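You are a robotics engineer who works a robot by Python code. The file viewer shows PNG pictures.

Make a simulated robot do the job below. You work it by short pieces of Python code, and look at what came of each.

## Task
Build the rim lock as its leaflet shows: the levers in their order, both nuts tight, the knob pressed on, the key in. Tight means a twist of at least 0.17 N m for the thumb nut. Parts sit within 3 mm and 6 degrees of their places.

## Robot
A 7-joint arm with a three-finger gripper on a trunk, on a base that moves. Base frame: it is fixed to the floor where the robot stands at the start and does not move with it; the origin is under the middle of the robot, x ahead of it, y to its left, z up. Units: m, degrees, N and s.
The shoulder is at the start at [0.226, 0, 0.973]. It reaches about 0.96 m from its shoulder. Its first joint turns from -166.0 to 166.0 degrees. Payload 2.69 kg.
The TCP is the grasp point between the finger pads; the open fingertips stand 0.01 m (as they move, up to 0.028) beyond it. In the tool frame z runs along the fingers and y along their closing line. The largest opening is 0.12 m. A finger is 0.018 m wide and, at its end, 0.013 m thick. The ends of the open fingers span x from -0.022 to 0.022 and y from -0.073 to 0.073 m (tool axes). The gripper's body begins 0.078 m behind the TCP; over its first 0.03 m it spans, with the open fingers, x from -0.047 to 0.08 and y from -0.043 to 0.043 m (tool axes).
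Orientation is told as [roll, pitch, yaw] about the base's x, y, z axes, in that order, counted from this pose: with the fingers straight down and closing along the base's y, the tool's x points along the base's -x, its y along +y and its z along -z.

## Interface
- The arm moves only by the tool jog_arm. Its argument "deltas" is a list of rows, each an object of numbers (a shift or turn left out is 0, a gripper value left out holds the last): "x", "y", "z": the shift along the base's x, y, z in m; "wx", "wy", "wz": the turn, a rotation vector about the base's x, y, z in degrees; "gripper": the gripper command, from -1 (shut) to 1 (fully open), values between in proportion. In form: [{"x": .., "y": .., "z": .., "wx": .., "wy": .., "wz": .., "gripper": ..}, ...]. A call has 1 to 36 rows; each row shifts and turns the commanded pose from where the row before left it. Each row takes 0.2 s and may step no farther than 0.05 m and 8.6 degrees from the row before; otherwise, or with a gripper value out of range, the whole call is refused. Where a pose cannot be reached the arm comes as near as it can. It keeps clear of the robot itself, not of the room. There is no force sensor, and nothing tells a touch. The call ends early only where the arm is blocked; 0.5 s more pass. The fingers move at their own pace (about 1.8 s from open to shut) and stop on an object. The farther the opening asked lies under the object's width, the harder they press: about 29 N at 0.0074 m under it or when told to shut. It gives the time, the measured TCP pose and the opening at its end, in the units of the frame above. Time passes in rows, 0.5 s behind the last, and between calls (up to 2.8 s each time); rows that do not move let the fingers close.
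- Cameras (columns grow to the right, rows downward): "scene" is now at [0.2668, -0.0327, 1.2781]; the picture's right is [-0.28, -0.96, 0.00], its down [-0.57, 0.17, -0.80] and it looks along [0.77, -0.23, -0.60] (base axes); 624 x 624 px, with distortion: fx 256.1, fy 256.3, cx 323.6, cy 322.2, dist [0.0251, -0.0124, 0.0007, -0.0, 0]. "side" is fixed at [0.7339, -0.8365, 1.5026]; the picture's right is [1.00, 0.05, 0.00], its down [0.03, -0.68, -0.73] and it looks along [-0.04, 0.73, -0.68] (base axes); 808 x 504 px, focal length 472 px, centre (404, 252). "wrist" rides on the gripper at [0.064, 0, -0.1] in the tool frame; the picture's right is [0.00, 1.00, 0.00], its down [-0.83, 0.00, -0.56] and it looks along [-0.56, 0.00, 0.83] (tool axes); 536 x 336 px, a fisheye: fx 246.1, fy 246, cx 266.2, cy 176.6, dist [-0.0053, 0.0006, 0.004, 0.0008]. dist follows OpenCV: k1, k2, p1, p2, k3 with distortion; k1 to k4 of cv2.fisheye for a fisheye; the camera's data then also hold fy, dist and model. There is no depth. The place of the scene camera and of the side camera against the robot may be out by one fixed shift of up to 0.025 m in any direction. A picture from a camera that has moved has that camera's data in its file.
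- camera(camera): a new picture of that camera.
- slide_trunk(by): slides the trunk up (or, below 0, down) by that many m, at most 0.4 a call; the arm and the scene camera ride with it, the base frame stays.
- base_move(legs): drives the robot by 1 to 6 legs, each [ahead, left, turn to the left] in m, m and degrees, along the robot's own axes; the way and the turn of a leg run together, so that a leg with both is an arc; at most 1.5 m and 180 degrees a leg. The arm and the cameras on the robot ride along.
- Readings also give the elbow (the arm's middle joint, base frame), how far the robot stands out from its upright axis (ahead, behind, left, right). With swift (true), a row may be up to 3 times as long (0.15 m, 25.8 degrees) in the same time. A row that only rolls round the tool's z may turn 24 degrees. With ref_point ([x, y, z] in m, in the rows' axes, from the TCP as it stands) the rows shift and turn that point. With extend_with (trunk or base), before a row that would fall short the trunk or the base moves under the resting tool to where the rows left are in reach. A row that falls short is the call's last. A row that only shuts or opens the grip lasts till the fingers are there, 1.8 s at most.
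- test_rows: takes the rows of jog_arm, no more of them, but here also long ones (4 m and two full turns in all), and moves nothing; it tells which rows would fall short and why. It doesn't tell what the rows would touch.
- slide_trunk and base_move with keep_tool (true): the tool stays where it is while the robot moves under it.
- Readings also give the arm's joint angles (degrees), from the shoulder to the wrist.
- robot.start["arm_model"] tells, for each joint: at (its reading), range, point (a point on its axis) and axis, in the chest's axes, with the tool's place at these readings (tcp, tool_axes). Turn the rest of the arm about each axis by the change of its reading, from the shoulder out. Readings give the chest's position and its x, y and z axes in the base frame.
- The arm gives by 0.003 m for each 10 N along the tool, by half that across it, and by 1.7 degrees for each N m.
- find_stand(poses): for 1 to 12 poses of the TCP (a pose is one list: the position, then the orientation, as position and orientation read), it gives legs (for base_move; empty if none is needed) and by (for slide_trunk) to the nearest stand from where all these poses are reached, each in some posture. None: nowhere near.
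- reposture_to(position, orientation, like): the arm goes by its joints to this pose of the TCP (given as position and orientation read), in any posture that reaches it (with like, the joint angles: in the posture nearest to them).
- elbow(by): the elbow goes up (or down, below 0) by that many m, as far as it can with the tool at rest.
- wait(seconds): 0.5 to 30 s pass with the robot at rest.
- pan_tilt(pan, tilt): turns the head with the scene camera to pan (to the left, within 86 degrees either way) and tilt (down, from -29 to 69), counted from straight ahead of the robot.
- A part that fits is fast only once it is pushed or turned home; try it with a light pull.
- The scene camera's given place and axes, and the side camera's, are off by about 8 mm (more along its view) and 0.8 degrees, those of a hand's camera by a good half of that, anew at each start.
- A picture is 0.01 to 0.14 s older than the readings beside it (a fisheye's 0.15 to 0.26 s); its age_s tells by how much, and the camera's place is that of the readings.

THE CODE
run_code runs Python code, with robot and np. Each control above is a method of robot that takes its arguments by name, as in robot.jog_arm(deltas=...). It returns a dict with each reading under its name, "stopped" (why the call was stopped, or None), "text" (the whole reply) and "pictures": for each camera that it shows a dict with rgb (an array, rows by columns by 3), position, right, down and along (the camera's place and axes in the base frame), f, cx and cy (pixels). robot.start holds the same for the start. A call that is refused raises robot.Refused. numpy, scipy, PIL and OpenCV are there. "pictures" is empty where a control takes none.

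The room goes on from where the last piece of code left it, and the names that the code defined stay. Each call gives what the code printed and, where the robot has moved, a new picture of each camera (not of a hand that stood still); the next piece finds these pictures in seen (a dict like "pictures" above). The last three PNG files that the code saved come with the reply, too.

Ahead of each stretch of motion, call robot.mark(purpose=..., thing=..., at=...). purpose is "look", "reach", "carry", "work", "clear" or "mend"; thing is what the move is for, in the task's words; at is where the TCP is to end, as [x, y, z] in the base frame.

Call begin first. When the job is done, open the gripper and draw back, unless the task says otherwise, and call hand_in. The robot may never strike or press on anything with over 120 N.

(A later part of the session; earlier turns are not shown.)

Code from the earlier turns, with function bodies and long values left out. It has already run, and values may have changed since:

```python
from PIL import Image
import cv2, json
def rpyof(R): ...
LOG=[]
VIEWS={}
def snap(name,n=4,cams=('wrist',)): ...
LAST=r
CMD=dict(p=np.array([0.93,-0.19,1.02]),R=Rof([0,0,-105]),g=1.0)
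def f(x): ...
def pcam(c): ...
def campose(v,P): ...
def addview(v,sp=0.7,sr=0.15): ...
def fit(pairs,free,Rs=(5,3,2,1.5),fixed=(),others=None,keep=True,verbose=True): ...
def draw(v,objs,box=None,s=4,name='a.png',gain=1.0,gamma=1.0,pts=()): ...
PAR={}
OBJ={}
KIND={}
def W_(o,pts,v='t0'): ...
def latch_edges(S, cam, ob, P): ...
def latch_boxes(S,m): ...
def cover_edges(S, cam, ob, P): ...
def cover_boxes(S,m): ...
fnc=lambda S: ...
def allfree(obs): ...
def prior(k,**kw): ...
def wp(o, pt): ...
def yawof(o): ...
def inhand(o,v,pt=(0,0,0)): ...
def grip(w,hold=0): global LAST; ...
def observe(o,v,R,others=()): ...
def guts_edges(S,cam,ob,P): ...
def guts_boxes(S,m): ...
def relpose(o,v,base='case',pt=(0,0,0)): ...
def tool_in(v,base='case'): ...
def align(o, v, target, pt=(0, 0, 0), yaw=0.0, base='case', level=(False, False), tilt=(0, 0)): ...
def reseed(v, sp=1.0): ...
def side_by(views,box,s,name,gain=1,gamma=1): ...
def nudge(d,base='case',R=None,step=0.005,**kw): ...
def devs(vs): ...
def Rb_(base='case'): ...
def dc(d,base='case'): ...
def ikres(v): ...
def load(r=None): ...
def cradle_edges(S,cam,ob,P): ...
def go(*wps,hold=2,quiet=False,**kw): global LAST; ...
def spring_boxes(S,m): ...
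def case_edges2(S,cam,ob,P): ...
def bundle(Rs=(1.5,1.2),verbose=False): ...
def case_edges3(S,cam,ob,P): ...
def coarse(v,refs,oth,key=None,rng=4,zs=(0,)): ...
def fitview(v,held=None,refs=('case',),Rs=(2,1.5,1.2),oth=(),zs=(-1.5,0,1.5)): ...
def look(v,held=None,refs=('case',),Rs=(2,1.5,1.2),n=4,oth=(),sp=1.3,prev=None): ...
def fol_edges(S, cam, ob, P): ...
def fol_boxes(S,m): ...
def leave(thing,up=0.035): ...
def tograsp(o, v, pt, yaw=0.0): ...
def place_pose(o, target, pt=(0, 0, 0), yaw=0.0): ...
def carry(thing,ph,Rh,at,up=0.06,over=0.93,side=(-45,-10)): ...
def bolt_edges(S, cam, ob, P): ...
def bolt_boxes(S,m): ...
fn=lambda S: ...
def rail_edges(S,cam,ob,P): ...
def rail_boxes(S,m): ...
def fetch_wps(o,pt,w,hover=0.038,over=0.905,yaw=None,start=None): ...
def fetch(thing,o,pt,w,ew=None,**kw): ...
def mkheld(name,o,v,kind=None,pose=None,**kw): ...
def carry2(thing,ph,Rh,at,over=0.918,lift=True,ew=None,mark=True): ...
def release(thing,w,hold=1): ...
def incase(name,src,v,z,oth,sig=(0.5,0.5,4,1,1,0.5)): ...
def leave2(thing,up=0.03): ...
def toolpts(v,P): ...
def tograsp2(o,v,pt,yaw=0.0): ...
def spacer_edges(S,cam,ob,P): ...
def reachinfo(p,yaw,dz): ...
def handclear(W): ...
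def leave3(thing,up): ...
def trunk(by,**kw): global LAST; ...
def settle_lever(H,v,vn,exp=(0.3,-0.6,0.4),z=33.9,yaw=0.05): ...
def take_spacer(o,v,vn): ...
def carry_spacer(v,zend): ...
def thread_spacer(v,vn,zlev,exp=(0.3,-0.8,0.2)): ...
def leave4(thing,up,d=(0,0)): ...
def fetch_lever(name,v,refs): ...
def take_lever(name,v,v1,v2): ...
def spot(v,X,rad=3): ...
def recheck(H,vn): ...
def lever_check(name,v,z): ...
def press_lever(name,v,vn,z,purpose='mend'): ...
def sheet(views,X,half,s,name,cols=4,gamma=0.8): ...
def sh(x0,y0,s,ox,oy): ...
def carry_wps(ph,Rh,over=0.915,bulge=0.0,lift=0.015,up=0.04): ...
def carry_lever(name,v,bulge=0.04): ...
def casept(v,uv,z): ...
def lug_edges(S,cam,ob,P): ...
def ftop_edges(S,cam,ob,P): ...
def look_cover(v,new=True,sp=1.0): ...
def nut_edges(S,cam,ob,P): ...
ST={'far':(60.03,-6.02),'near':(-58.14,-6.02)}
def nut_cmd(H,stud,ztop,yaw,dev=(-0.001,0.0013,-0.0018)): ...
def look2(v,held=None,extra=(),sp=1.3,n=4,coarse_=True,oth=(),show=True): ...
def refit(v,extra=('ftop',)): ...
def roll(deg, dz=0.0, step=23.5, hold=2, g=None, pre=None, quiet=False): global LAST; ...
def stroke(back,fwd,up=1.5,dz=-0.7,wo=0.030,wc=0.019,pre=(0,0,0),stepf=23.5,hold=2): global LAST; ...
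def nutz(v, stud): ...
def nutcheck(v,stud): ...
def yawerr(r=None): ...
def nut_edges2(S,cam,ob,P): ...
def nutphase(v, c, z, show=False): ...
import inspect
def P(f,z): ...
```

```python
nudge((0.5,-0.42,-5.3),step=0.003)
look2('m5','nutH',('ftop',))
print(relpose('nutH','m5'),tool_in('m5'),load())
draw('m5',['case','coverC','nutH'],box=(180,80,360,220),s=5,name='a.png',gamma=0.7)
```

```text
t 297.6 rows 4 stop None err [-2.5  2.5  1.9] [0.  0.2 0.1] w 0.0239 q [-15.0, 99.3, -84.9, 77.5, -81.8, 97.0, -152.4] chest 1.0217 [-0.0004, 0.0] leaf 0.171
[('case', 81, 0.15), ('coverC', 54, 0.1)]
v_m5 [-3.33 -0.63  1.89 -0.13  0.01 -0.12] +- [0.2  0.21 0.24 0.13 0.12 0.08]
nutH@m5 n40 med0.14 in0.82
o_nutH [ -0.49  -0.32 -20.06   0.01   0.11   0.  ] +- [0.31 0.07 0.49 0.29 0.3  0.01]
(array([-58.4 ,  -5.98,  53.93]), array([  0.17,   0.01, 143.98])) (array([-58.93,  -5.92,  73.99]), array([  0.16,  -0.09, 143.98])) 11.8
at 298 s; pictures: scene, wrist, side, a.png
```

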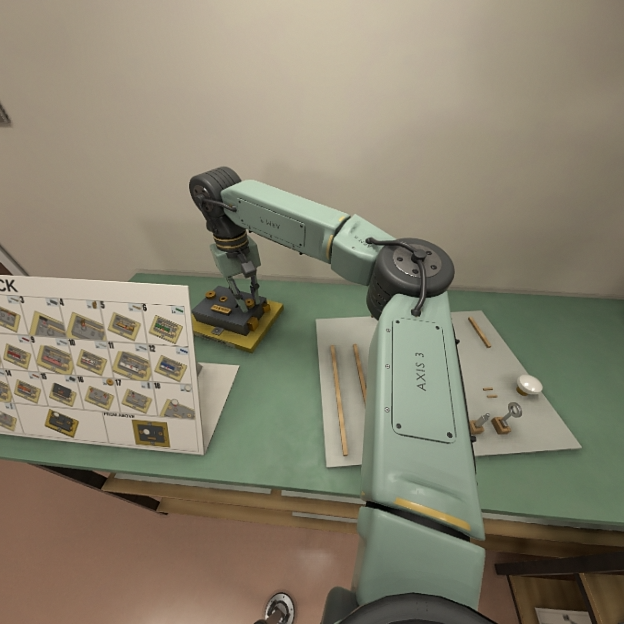

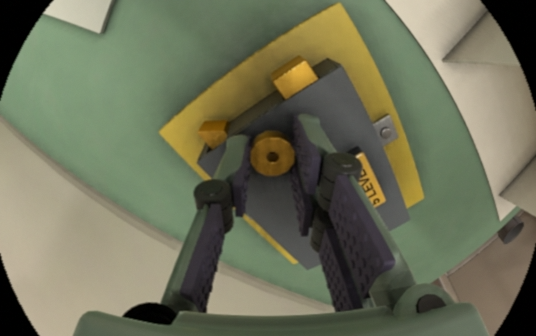

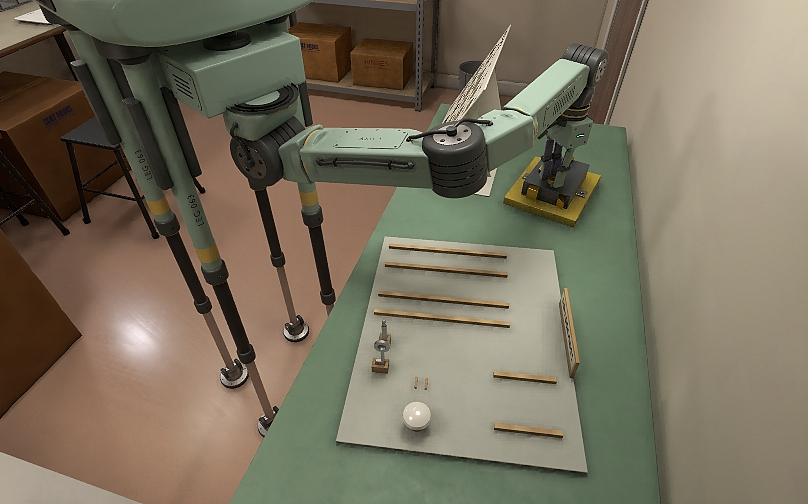

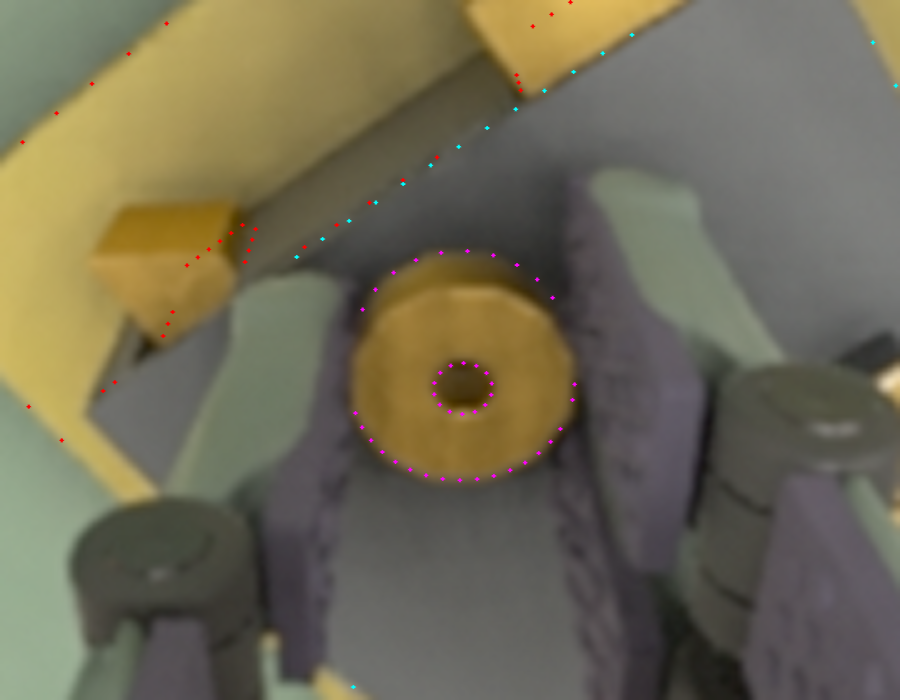

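```python
X=W_('case',[(*ST['near'],42.3)])[0]
vs=[]
for v in VIEWS:
    if 'v_'+v not in PAR or '_' in v: continue
    try:
        cp,cR=campose(v,PAR); c=(X-cp)@cR; uv=pcam(c[None])[0]
        if c[2]>0 and 10<uv[0]<526 and 10<uv[1]<300 and np.linalg.norm(c)<260: vs.append(v); print(v,uv.round(0),round(np.linalg.norm(c)),tool_in(v)[1][2].round(0),end=' | ')
    except Exception as e: pass
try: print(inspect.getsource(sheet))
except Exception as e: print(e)
print(PAR['s_case'].round(2),KIND['case']['names'])
```

```text
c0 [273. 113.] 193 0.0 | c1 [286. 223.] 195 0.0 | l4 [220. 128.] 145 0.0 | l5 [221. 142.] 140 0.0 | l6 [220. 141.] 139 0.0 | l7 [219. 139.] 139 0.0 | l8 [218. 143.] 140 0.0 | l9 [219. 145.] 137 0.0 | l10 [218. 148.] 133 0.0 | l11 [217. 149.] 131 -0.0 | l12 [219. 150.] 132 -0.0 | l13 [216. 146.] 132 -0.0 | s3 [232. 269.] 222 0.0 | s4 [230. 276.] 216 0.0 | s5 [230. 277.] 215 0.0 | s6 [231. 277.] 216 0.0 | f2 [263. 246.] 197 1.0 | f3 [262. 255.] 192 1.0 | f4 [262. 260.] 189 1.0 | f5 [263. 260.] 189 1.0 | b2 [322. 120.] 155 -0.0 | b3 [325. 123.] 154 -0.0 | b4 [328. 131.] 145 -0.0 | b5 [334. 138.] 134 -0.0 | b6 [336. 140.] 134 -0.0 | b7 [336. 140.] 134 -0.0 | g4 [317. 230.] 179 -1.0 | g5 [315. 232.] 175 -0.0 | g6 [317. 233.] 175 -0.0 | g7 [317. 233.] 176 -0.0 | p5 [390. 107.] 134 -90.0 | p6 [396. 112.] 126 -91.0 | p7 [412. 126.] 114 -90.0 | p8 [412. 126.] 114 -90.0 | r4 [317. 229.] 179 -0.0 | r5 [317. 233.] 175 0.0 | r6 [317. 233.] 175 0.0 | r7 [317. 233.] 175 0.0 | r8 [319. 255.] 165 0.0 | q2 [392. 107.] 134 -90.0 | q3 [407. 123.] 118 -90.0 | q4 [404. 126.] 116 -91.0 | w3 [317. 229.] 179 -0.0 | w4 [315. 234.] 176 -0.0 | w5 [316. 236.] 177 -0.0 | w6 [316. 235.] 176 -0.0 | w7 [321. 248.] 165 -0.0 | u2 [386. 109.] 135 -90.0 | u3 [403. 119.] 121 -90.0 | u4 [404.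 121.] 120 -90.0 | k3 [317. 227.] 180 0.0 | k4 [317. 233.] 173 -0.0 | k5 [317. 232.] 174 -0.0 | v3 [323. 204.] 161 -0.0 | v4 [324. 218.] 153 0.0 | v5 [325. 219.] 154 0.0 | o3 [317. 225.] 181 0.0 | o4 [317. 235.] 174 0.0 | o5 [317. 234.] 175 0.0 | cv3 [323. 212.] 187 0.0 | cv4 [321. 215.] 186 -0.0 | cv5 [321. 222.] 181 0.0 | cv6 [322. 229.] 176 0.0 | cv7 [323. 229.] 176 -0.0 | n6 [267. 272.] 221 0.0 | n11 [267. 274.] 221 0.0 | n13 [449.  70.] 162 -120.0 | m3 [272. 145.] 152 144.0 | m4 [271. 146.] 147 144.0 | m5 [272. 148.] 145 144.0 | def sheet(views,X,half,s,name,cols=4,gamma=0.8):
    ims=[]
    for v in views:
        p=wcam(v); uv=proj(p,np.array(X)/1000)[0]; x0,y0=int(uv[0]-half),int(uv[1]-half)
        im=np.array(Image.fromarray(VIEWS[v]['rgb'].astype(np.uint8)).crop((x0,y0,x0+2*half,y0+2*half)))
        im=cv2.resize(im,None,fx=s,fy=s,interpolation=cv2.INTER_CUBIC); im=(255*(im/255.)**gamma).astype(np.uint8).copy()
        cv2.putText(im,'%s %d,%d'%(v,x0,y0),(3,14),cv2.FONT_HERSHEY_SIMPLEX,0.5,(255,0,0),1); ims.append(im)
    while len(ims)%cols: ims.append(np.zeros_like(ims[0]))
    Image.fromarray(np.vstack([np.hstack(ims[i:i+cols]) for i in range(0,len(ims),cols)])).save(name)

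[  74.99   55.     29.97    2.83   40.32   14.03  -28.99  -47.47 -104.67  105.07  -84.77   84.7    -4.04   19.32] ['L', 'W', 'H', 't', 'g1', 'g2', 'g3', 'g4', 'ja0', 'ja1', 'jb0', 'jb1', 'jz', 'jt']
at 298 s; pictures: none, as the robot has not moved
```

```python
def studsheet(vs,c,zs=(42.3,33),r=(3,3),half=14,s=12,name='a.png',cols=4,gamma=0.7):
    ims=[]
    th=np.radians(np.arange(0,360,30))
    for v in vs:
        cp,cR=campose(v,PAR); pj=lambda P: pcam((W_('case',P,v)-cp)@cR)
        uv=pj([(c[0],c[1],np.mean(zs))])[0]; x0,y0=int(uv[0]-half),int(uv[1]-half)
        im=np.array(Image.fromarray(VIEWS[v]['rgb'].astype(np.uint8)).crop((x0,y0,x0+2*half,y0+2*half)))
        im=cv2.resize(im,None,fx=s,fy=s,interpolation=cv2.INTER_CUBIC); im=(255*(im/255.)**gamma).astype(np.uint8).copy()
        for z,rr,col in zip(zs,r,((255,0,0),(0,255,255),(0,255,0))):
            for q in pj(np.c_[c[0]+rr*np.cos(th),c[1]+rr*np.sin(th),np.full(len(th),z)]): cv2.circle(im,(int((q[0]-x0+0.5)*s),int((q[1]-y0+0.5)*s)),2,col,-1)
        cv2.putText(im,v,(3,14),cv2.FONT_HERSHEY_SIMPLEX,0.5,(255,0,0),1); ims.append(im)
    while len(ims)%cols: ims.append(np.zeros_like(ims[0]))
    Image.fromarray(np.vstack([np.hstack(ims[i:i+cols]) for i in range(0,len(ims),cols)])).save(name)
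studsheet(['l4','l11','b2','b5','p5','p7','q3','u3','v4','cv6','n11','n13'],ST['near'],half=15,s=11)
```

```text
at 298 s; pictures: a.png
```

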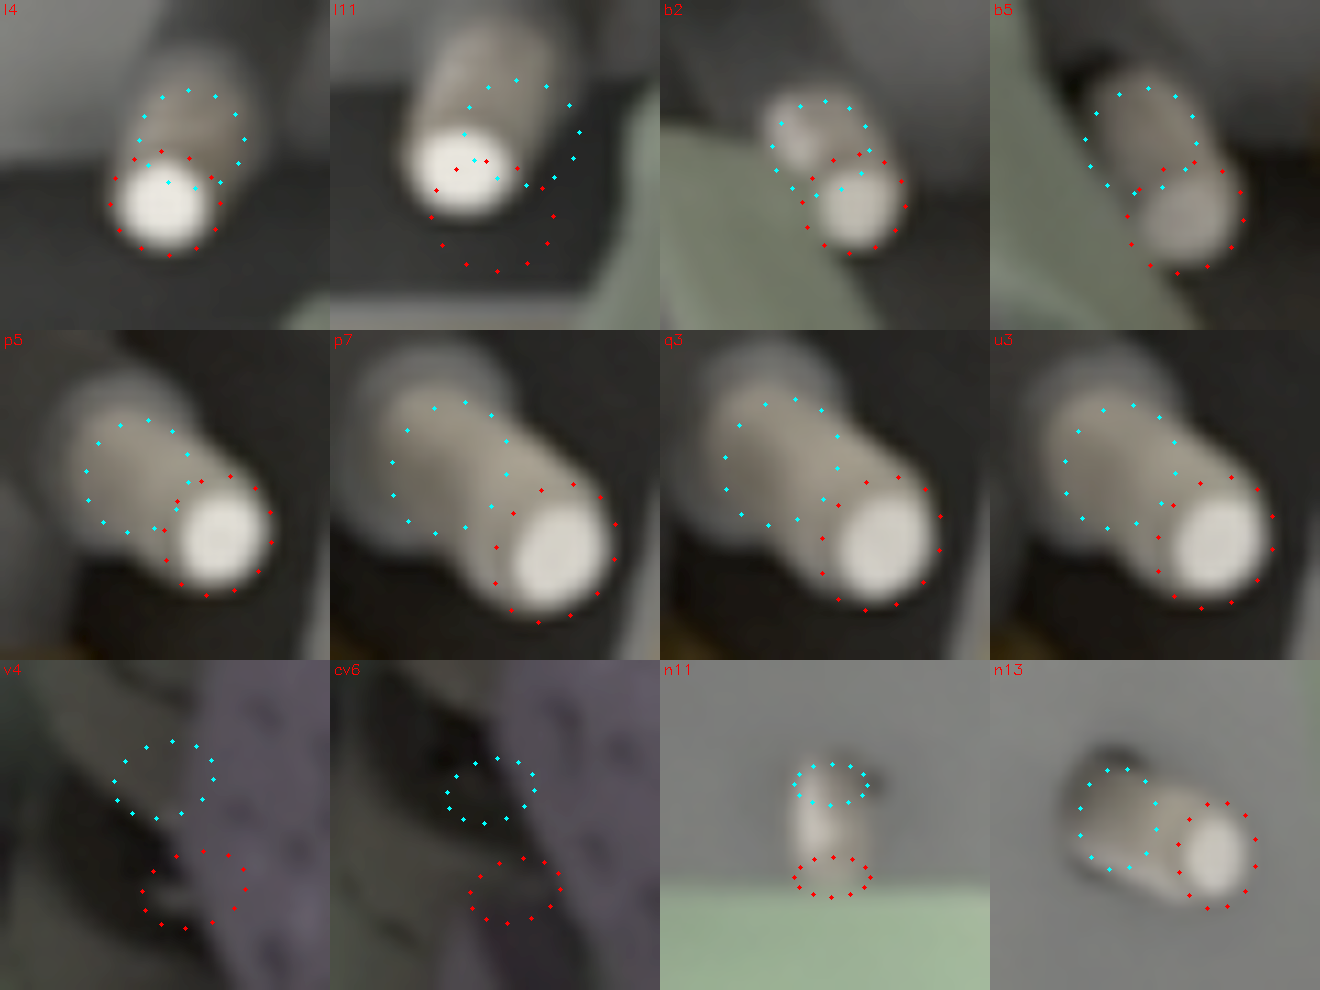

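```python
nudge((1.1,-0.25,0.3),step=0.001)
look2('m6','nutH',('ftop',))
print(relpose('nutH','m6'),tool_in('m6'),load())
draw('m6',['case','coverC','nutH'],box=(180,80,360,220),s=5,name='a.png',gamma=0.7)
```

```text
t 298.5 rows 4 stop None err [-3.6  1.   0. ] [-0.1  0.5  0.2] w 0.0239 q [-15.2, 99.2, -85.1, 77.0, -81.8, 97.2, -152.6] chest 1.0217 [-0.0004, -0.0001] leaf 0.171
[('case', 85, 0.2), ('coverC', 56, 0.07)]
v_m6 [-4.02 -1.5  -0.6  -0.15  0.22 -0.1 ] +- [0.2  0.2  0.25 0.13 0.12 0.08]
nutH@m6 n38 med0.19 in0.87
o_nutH [ -0.46  -0.37 -20.05   0.02   0.1    0.  ] +- [0.34 0.08 0.53 0.29 0.29 0.01]
(array([-58.44,  -5.92,  51.76]), array([  0.11,  -0.19, 144.01])) (array([-58.93,  -5.99,  71.81]), array([  0.09,  -0.29, 144.01])) 11.8
at 299 s; pictures: scene, wrist, side, a.png
```

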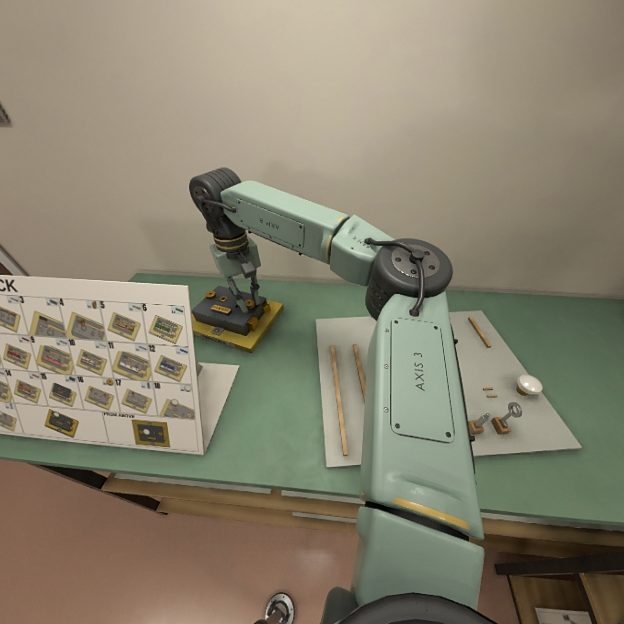

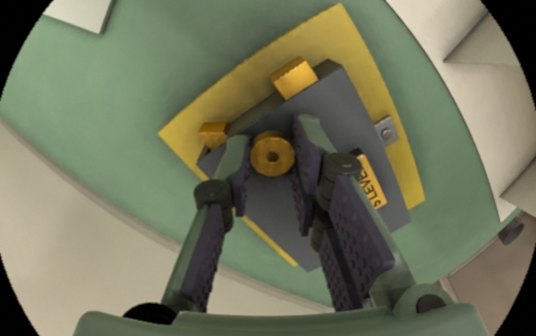

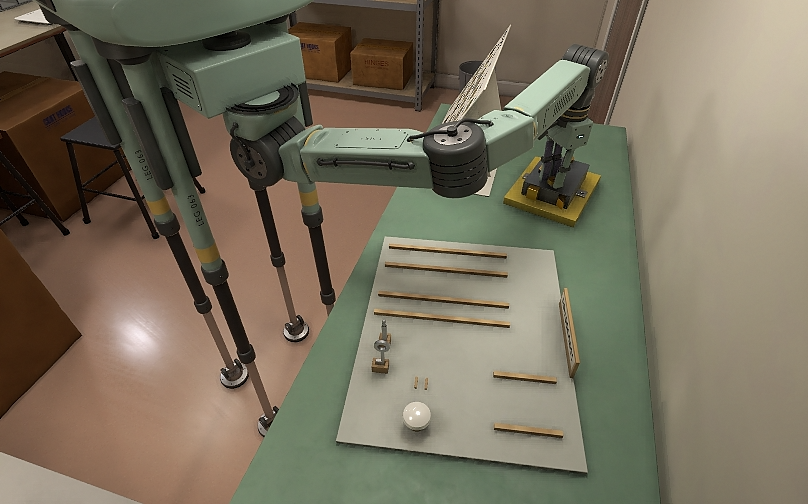

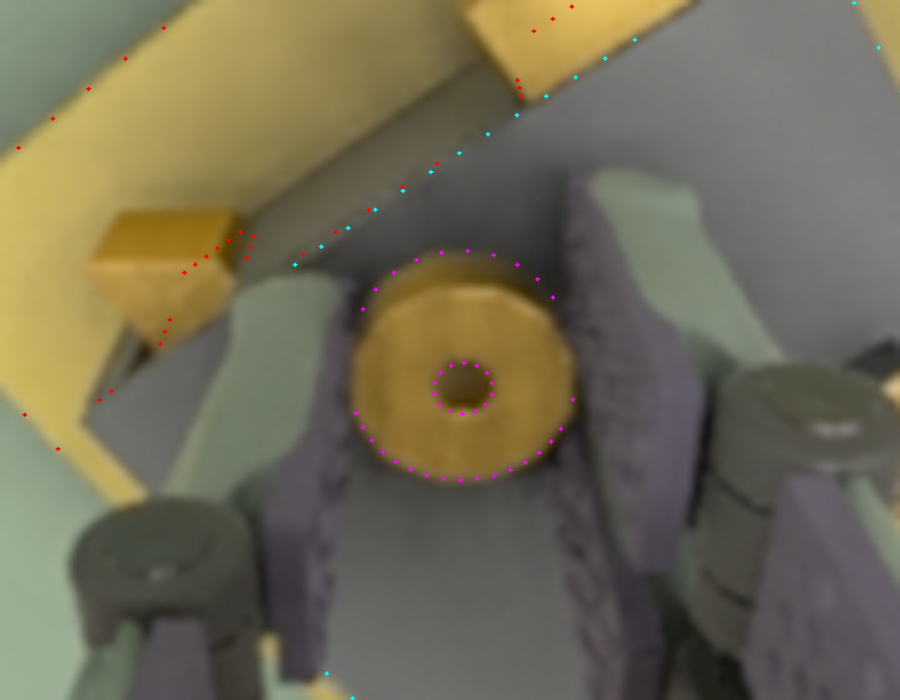

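```python
nudge((-0.9,0.1,-4.3),step=0.002)
look2('m7','nutH',('ftop',))
print(relpose('nutH','m7'),tool_in('m7'),load(),LAST['chest axes'])
```

```text
t 299.6 rows 5 stop None err [-3.6  2.5  1.4] [-0.2  0.4  0.1] w 0.0237 q [-14.9, 99.0, -85.2, 77.6, -82.0, 96.9, -152.3] chest 1.0217 [-0.0006, -0.0001] leaf 0.171
[('case', 81, 0.17), ('coverC', 57, 0.08)]
v_m7 [-4.15 -1.27  1.41 -0.12  0.06 -0.13] +- [0.19 0.2  0.24 0.13 0.12 0.08]
nutH@m7 n36 med0.19 in0.92
o_nutH [ -0.31  -0.39 -20.06   0.     0.09   0.  ] +- [0.35 0.07 0.56 0.29 0.29 0.01]
(array([-59.27,  -5.54,  49.45]), array([  0.14,  -0.04, 143.98])) (array([-59.69,  -5.66,  69.51]), array([  0.13,  -0.13, 143.98])) 16.5 [[0.7588, -0.6513, 0.0004], [0.6513, 0.7588, 0.0005], [-0.0006, -0.0001, 1.0]]
at 300 s; pictures: scene, wrist, side
```

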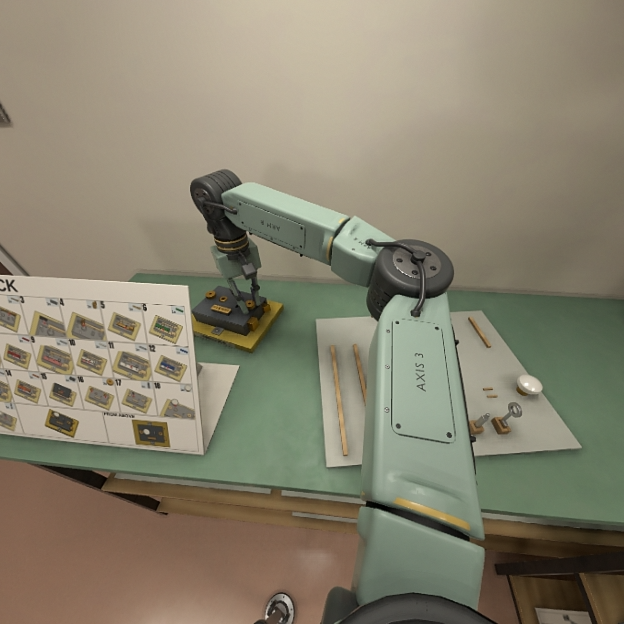

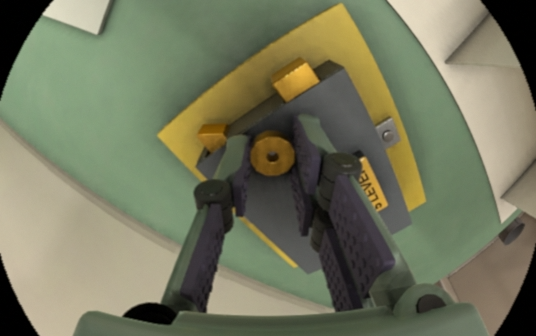

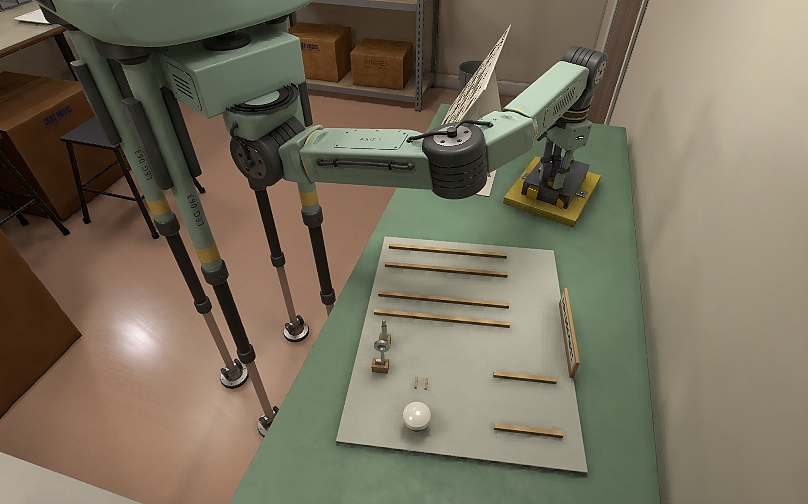

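```python
robot.mark(purpose='work',thing='second thumb nut',at=[float(v) for v in CMD['p']])
roll(321,dz=0.0,pre=dc((0.8,-0.2,0)))
nutcheck('m8','near')
draw('m8',['case','coverC','nutT'],box=(100,20,440,260),s=3,name='b.png',gamma=0.7)
```

```text
t 303.1 stop None err [-1.7 -0.2  0.2] [0.2 0.2 0.6] w 0.0237 q [-16.0, 113.7, -104.1, 77.7, -63.2, 82.5, 163.8] [-0.0005, -0.0001] leaf 0.169 [10.0, -340.0]
o_nutH [ -0.51  -0.45 -20.43  -0.01   0.08   0.  ] +- [0.36 0.09 0.61 0.3  0.3  0.01]
m8 nut [-58.3   -5.77  45.45] tool (array([-60.48,  -6.35,  68.75]), array([  -0.05,   -0.07, -176.44])) dev [-4.5  -2.89  0.64  0.02  0.07  0.45] 14.1
at 303 s; pictures: scene, wrist, side, a.png, b.png
```

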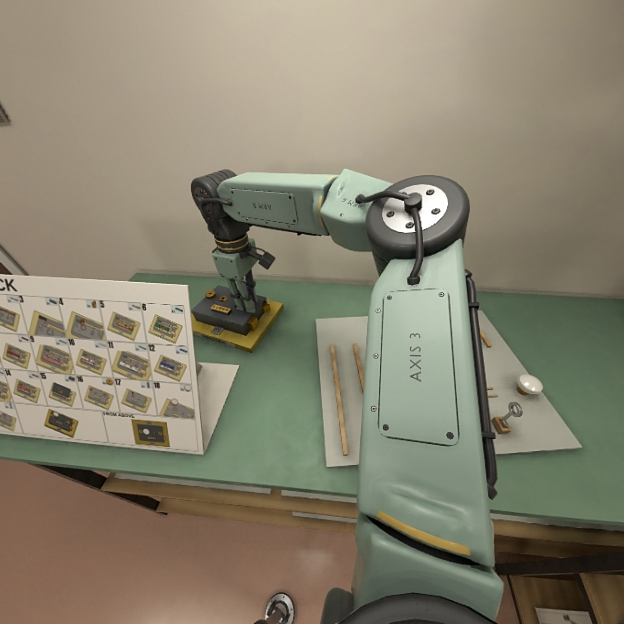

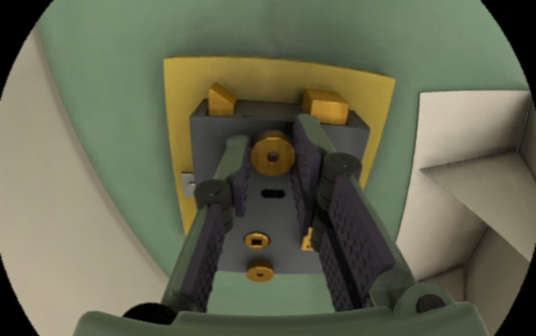

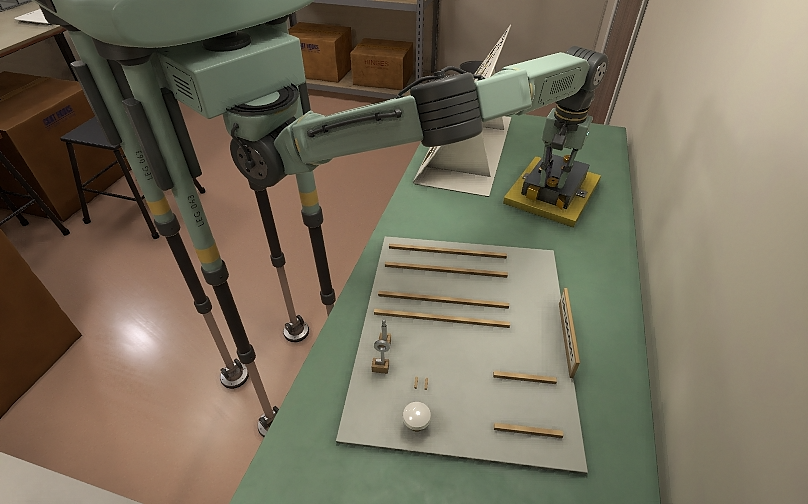

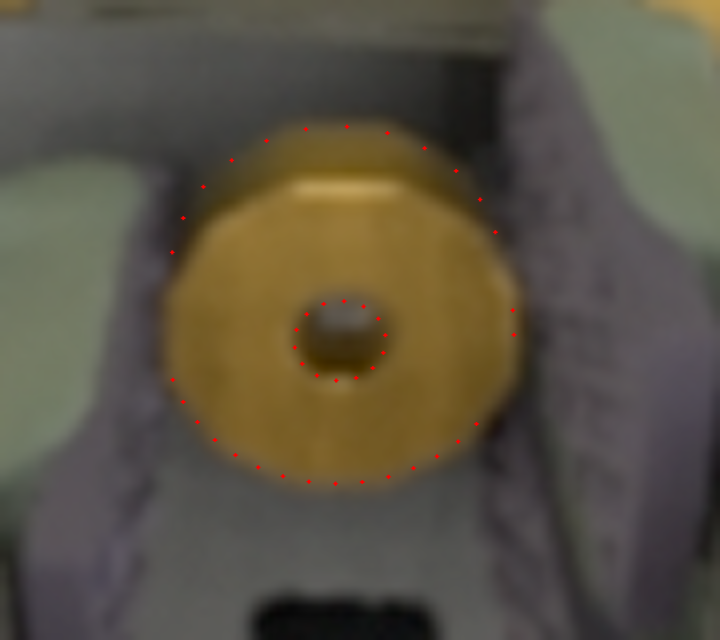

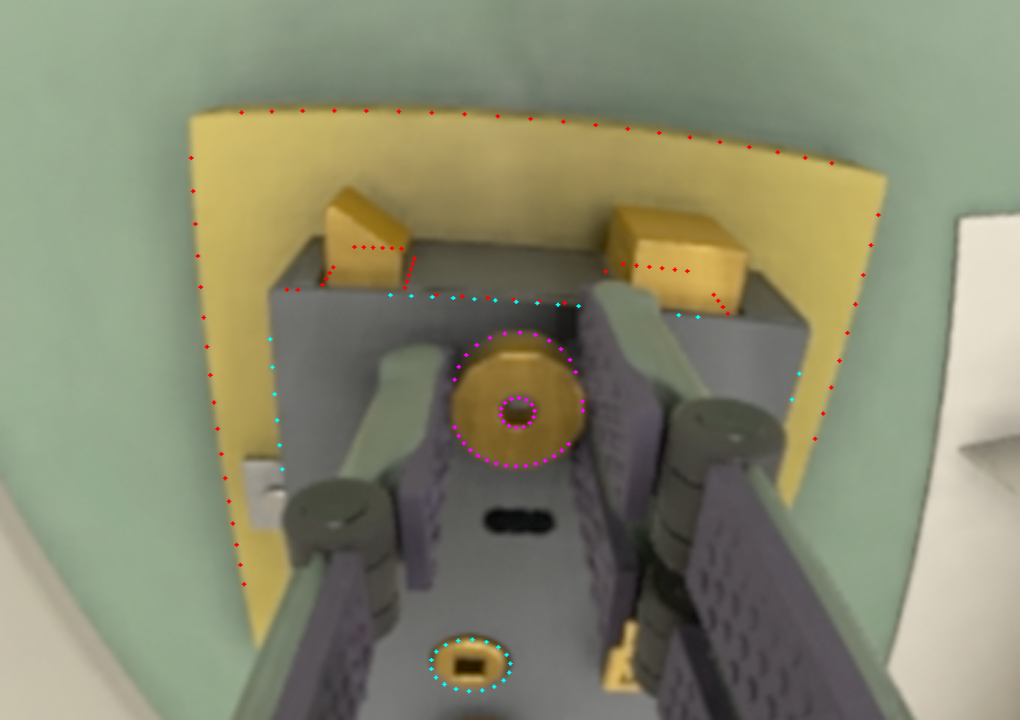

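```python
def holesheet(vs,name='a.png',half=14,s=11,cols=4):
    ims=[]
    for v in vs:
        x0,y0=272-half,156-half
        im=np.array(Image.fromarray(VIEWS[v]['rgb'].astype(np.uint8)).crop((x0,y0,x0+2*half,y0+2*half)))
        im=cv2.resize(im,None,fx=s,fy=s,interpolation=cv2.INTER_CUBIC); im=(255*(im/255.)**0.6).astype(np.uint8).copy()
        cv2.putText(im,v,(3,14),cv2.FONT_HERSHEY_SIMPLEX,0.5,(255,0,0),1); ims.append(im)
    while len(ims)%cols: ims.append(np.zeros_like(ims[0]))
    Image.fromarray(np.vstack([np.hstack(ims[i:i+cols]) for i in range(0,len(ims),cols)])).save(name)
holesheet(['n4','n5','n6','n7','n8','n9','n10','n15','m5','m6','m7','m8'])
draw('m8',['case','coverC','ftop','nutF'],box=(150,40,410,300),s=4,name='b.png',gamma=0.6)
print(PAR['o_nutF'],PAR['o_ftop'],OBJ['nutF'])
```

```text
[59.9216 -6.03   45.5278 -0.0004 -0.002   0.    ] [ 26.9489 -10.6878  35.1207   0.024   -0.006   -0.4198] {'kind': 'nuttop', 'on': 'case', 'fm': 0.3}
at 303 s; pictures: a.png, b.png
```

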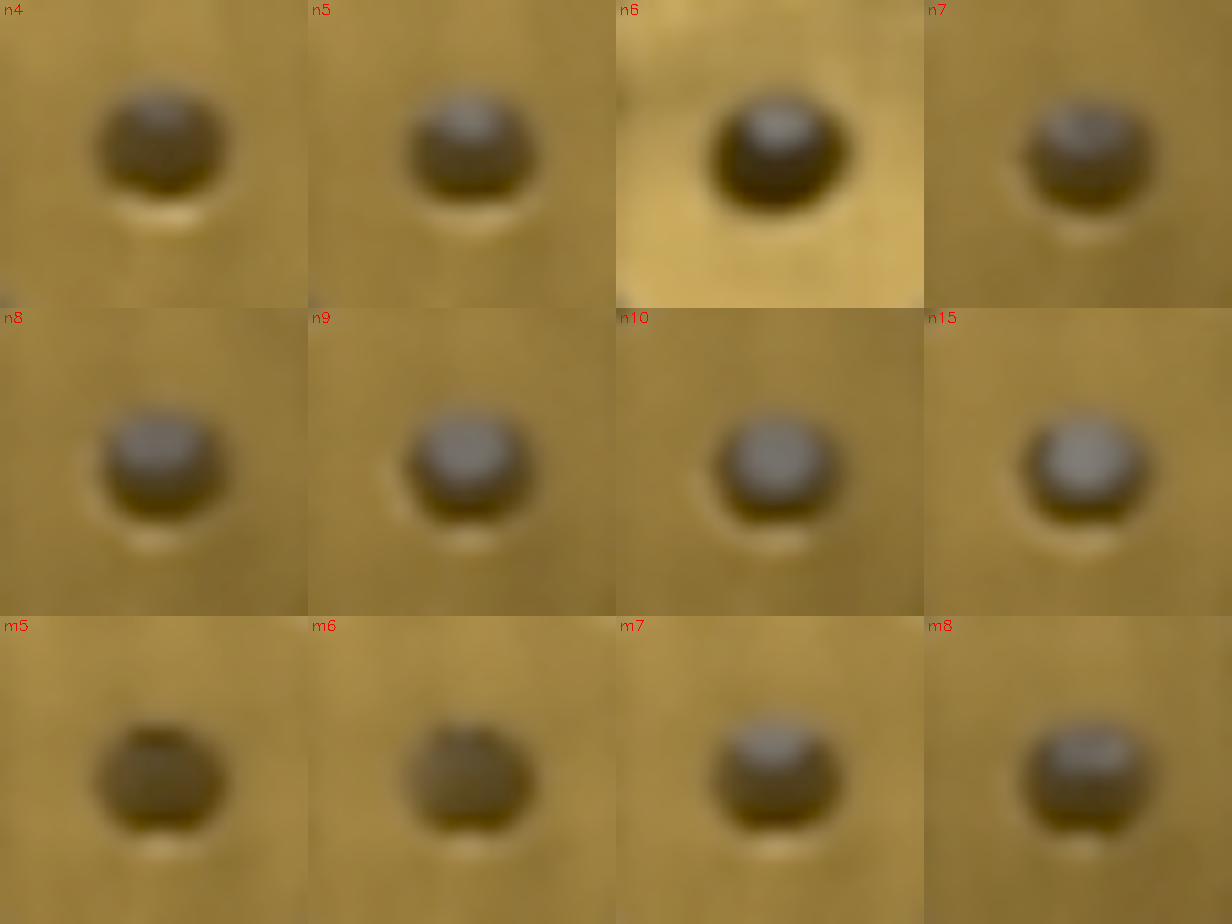

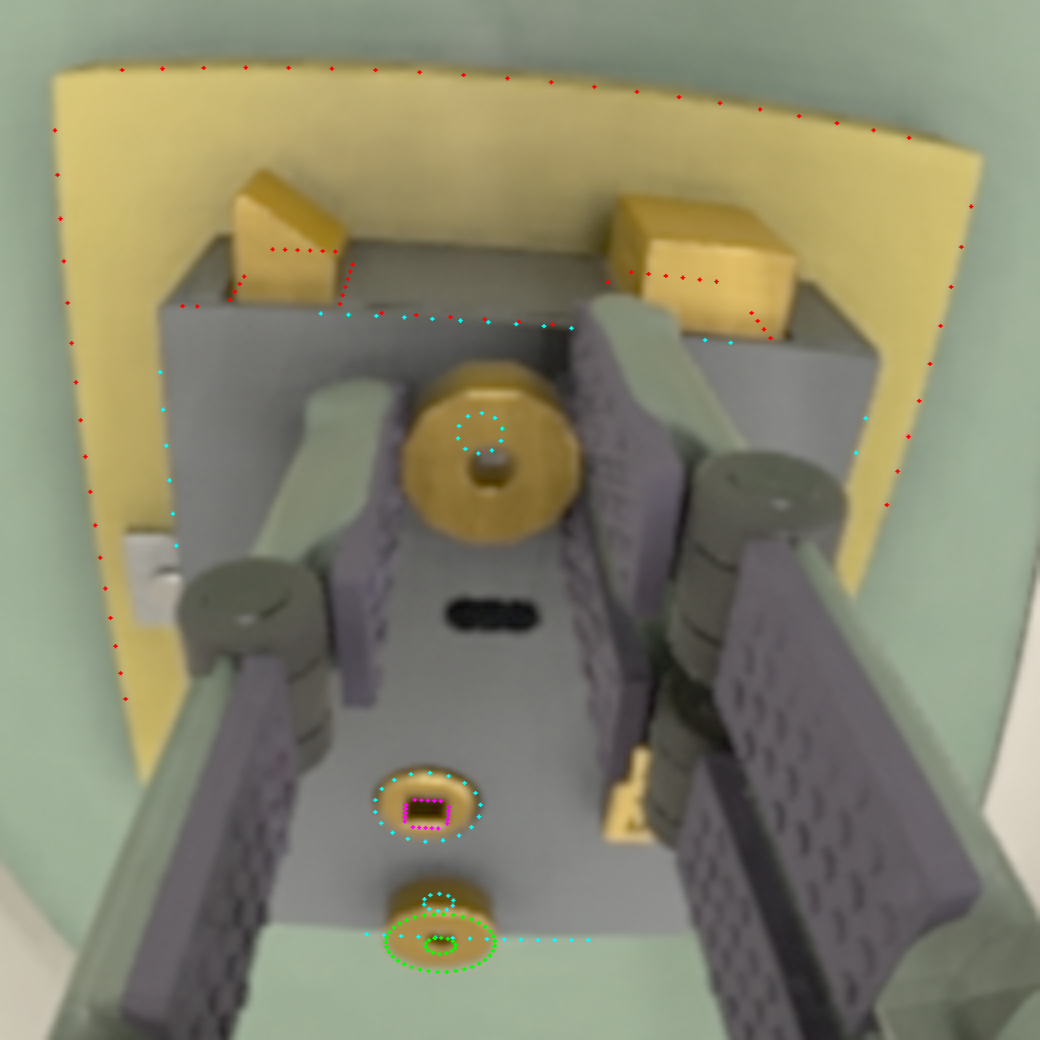

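```python
r=stroke(321,321,up=0.9,dz=-0.7,hold=1)
snap('m9',2); addview('m9',1.3,0.25)
if not r['stopped'] and 0.023<r['gripper_width']<0.0262:
    r=stroke(321,321,up=0.6,dz=-0.7)
snap('m10',4); addview('m10',1.3,0.25)
print(yawerr(),load())
holesheet(['n7','n8','n9','n10','m8','m9','m10','n15'])
```

```text
regrip t 308.0 None w 0.0244 err [-3.1  2.1 -0.5] q7 -152.6 [0.0, 0.0]
t 311.6 stop None err [-2.2  2.2 -0.7] [ 0.3  0.3 -0.1] w 0.0242 q [-16.0, 113.6, -103.9, 77.6, -63.4, 82.6, 164.4] [-0.0002, 0.0] leaf 0.169 [10.0, -340.0]
regrip t 316.5 None w 0.0248 err [-1.4  2.5  0.6] q7 -152.6 [0.0, 0.0]
t 320.0 stop None err [-1.4  1.9 -0.3] [ 0.1  0.4 -0.1] w 0.024 q [-15.9, 113.0, -103.3, 77.7, -64.2, 83.0, 164.7] [-0.0002, 0.0] leaf 0.169 [10.0, -340.0]
-0.10034863430907995 7.1
at 320 s; pictures: scene, wrist, side, a.png
```

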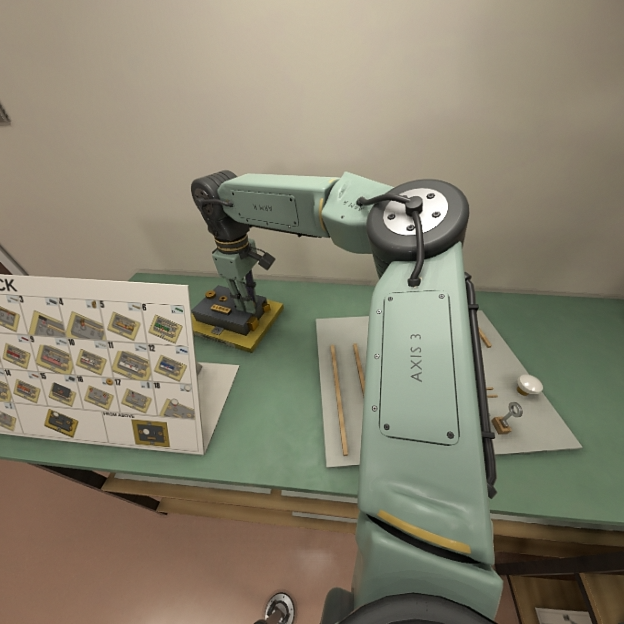

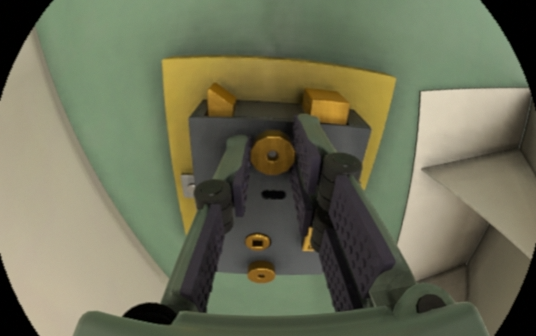

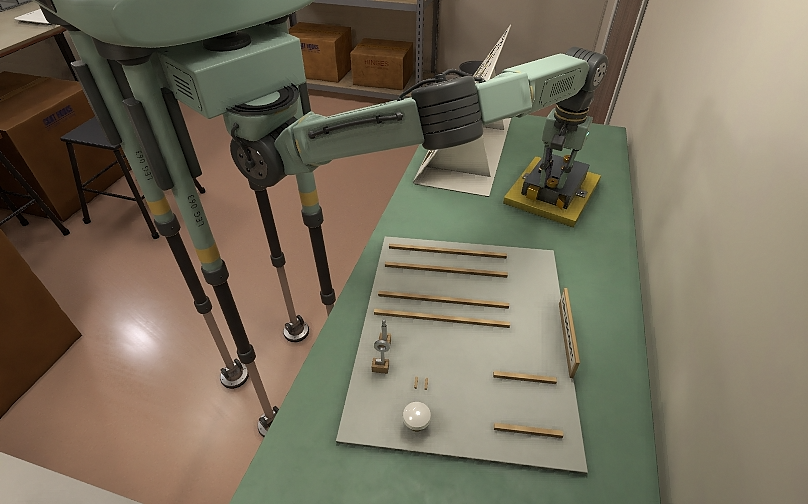

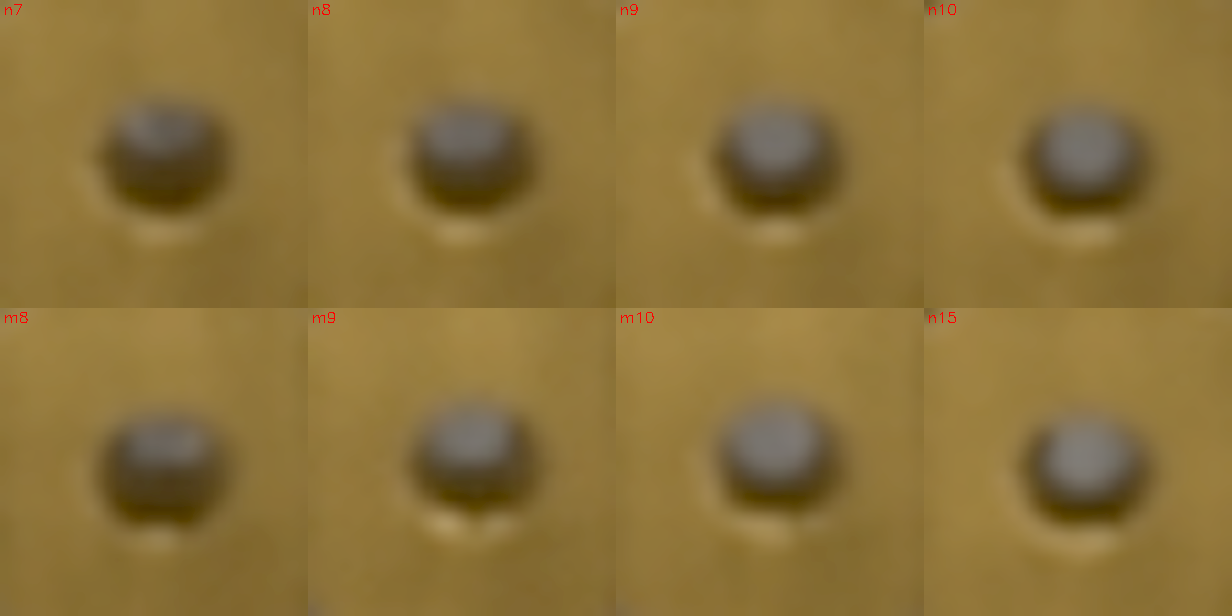

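```python
def handphase(v):
    fit([('nutH',v)],['o_nutH'],Rs=(2.5,1.5,1.2),others={v:[]},keep=False,verbose=False)
    X=relpose('nutH',v)[0]; ph=nutphase(v,X[:2],X[2]); ty=tool_in(v)[1][2]
    return round((ph[0]-ty)%30,1),ph,round(float(ty),1),PAR['o_nutH'][:3].round(2)
for v in ('m5','m6','m7','m8','m9','m10'): print(v,handphase(v))
r=stroke(321,0,up=0.7,wc=0.010)
snap('m11',4); addview('m11',1.3,0.25); print('m11',handphase('m11'),yawerr())
if 0.022<r['gripper_width']<0.0262:
    roll(165,dz=-0.4,step=21)
    snap('m12',4); addview('m12',1.3,0.25); print('m12',handphase('m12'),yawerr())
holesheet(['n9','n10','n15','m10','m11','m12'],half=30,s=5,cols=3)
```

```text
m5 (np.float64(15.2), (np.float64(9.2), 0.105, 0.035), 144.0, array([ -0.49,  -0.32, -20.06]))
m6 (np.float64(15.3), (np.float64(9.3), 0.111, 0.03), 144.0, array([ -0.46,  -0.37, -20.05]))
m7 (np.float64(15.1), (np.float64(9.1), 0.12, 0.026), 144.0, array([ -0.31,  -0.39, -20.06]))
m8 (np.float64(15.9), (np.float64(19.5), 0.117, 0.028), -176.4, array([ -0.51,  -0.45, -20.43]))
m9 (np.float64(27.7), (np.float64(0.8), 0.124, 0.027), -176.9, array([ -0.18,  -0.72, -20.61]))
m10 (np.float64(14.3), (np.float64(17.4), 0.123, 0.026), -176.9, array([ -0.41,  -0.49, -21.01]))
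regrip t 324.6 None w 0.0243 err [-1.4  2.   0.7] q7 -152.3 [0.0, 0.0001]
m11 (np.float64(6.1), (np.float64(0.2), 0.1, 0.045), 144.1, array([ -1.02,  -0.55, -21.13])) -0.10017440600132821
t 326.9 stop None err [-3.2  2.2  0.8] [0.1 0.1 0.5] w 0.0243 q [-14.6, 103.7, -90.9, 78.0, -76.3, 91.9, 11.5] [-0.0003, 0.0] leaf 0.17 [170.0, -180.0]
m12 (np.float64(9.8), (np.float64(18.9), 0.107, 0.046), -20.9, array([ -0.74,  -0.64, -21.77])) 0.4999998730757359
at 327 s; pictures: scene, wrist, side, a.png
```

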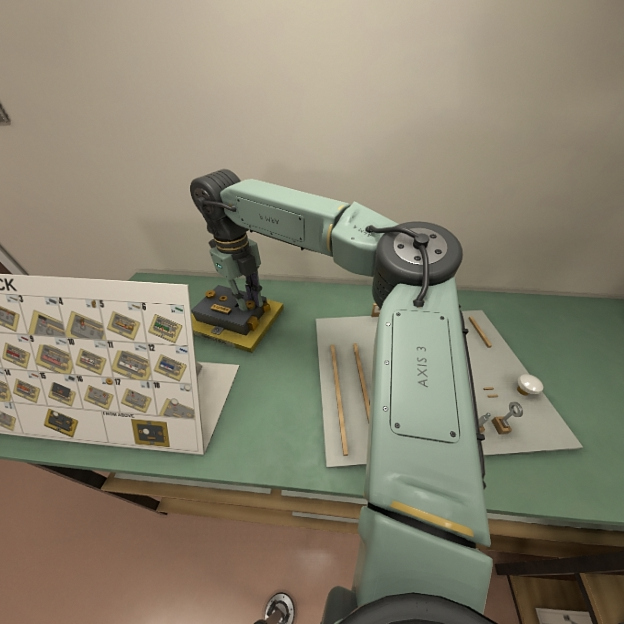

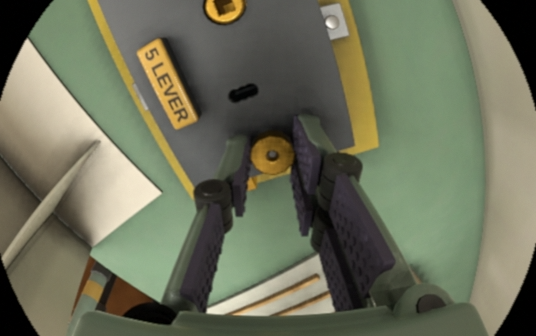

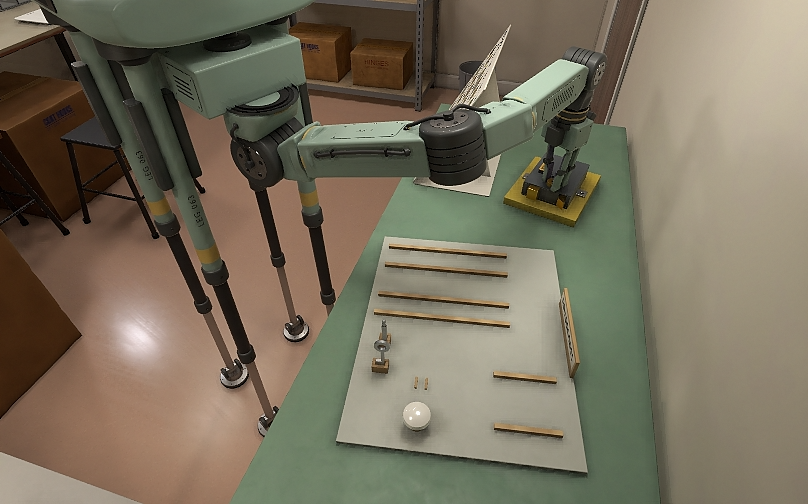

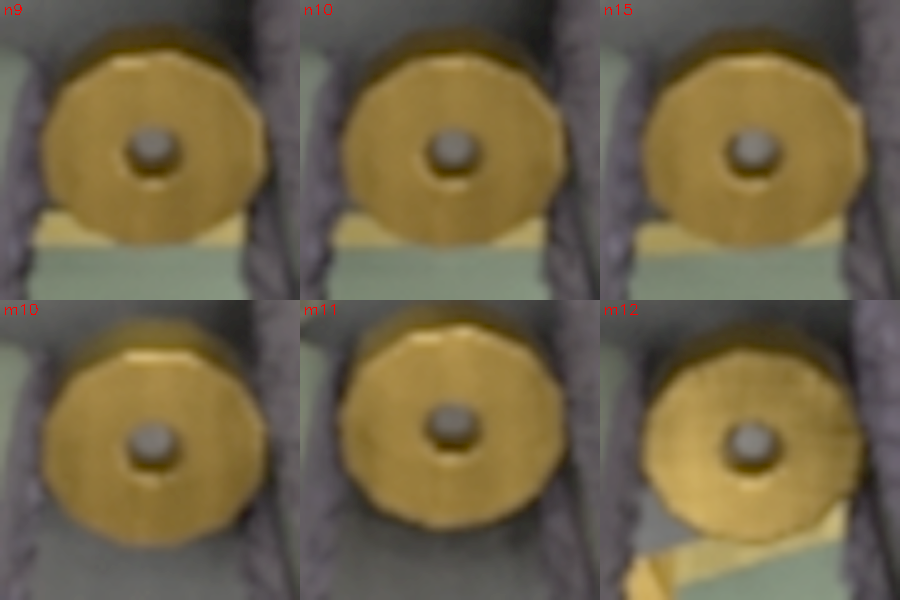

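```python
roll(45,step=12)
look2('m13','nutH',('ftop',)); print('m13',handphase('m13'),yawerr(),load(),relpose('nutH','m13'),tool_in('m13'))
holesheet(['n15','m12','m13'],half=30,s=6,cols=3)
```

```text
t 328.2 stop None err [-0.4  1.  -0.4] [0.  0.2 0.5] w 0.0245 q [-14.9, 106.0, -93.9, 77.5, -73.5, 89.9, 55.6] [0.0, -0.0001] leaf 0.171 [120.0, -230.0]
[('case', 34, 0.27), ('coverC', 92, 0.29), ('ftop', 20, 0.27)]
v_m13 [-0.74 -0.89 -0.27  0.29  0.08  0.31] +- [0.21 0.21 0.18 0.15 0.15 0.1 ]
nutH@m13 n38 med0.26 in0.84
o_nutH [ -0.83   0.19 -20.29  -0.02   0.04  -0.  ] +- [0.44 0.09 0.66 0.29 0.29 0.01]
m13 (np.float64(17.3), (np.float64(11.7), 0.113, 0.037), -65.6, array([ -0.92,   0.21, -20.39])) 0.49999949230289054 2.4 (array([-57.04,  -7.67,  47.84]), array([  0.21,   0.13, -65.58])) (array([-56.9 ,  -8.66,  68.23]), array([  0.23,   0.1 , -65.58]))
at 328 s; pictures: scene, wrist, side, a.png
```

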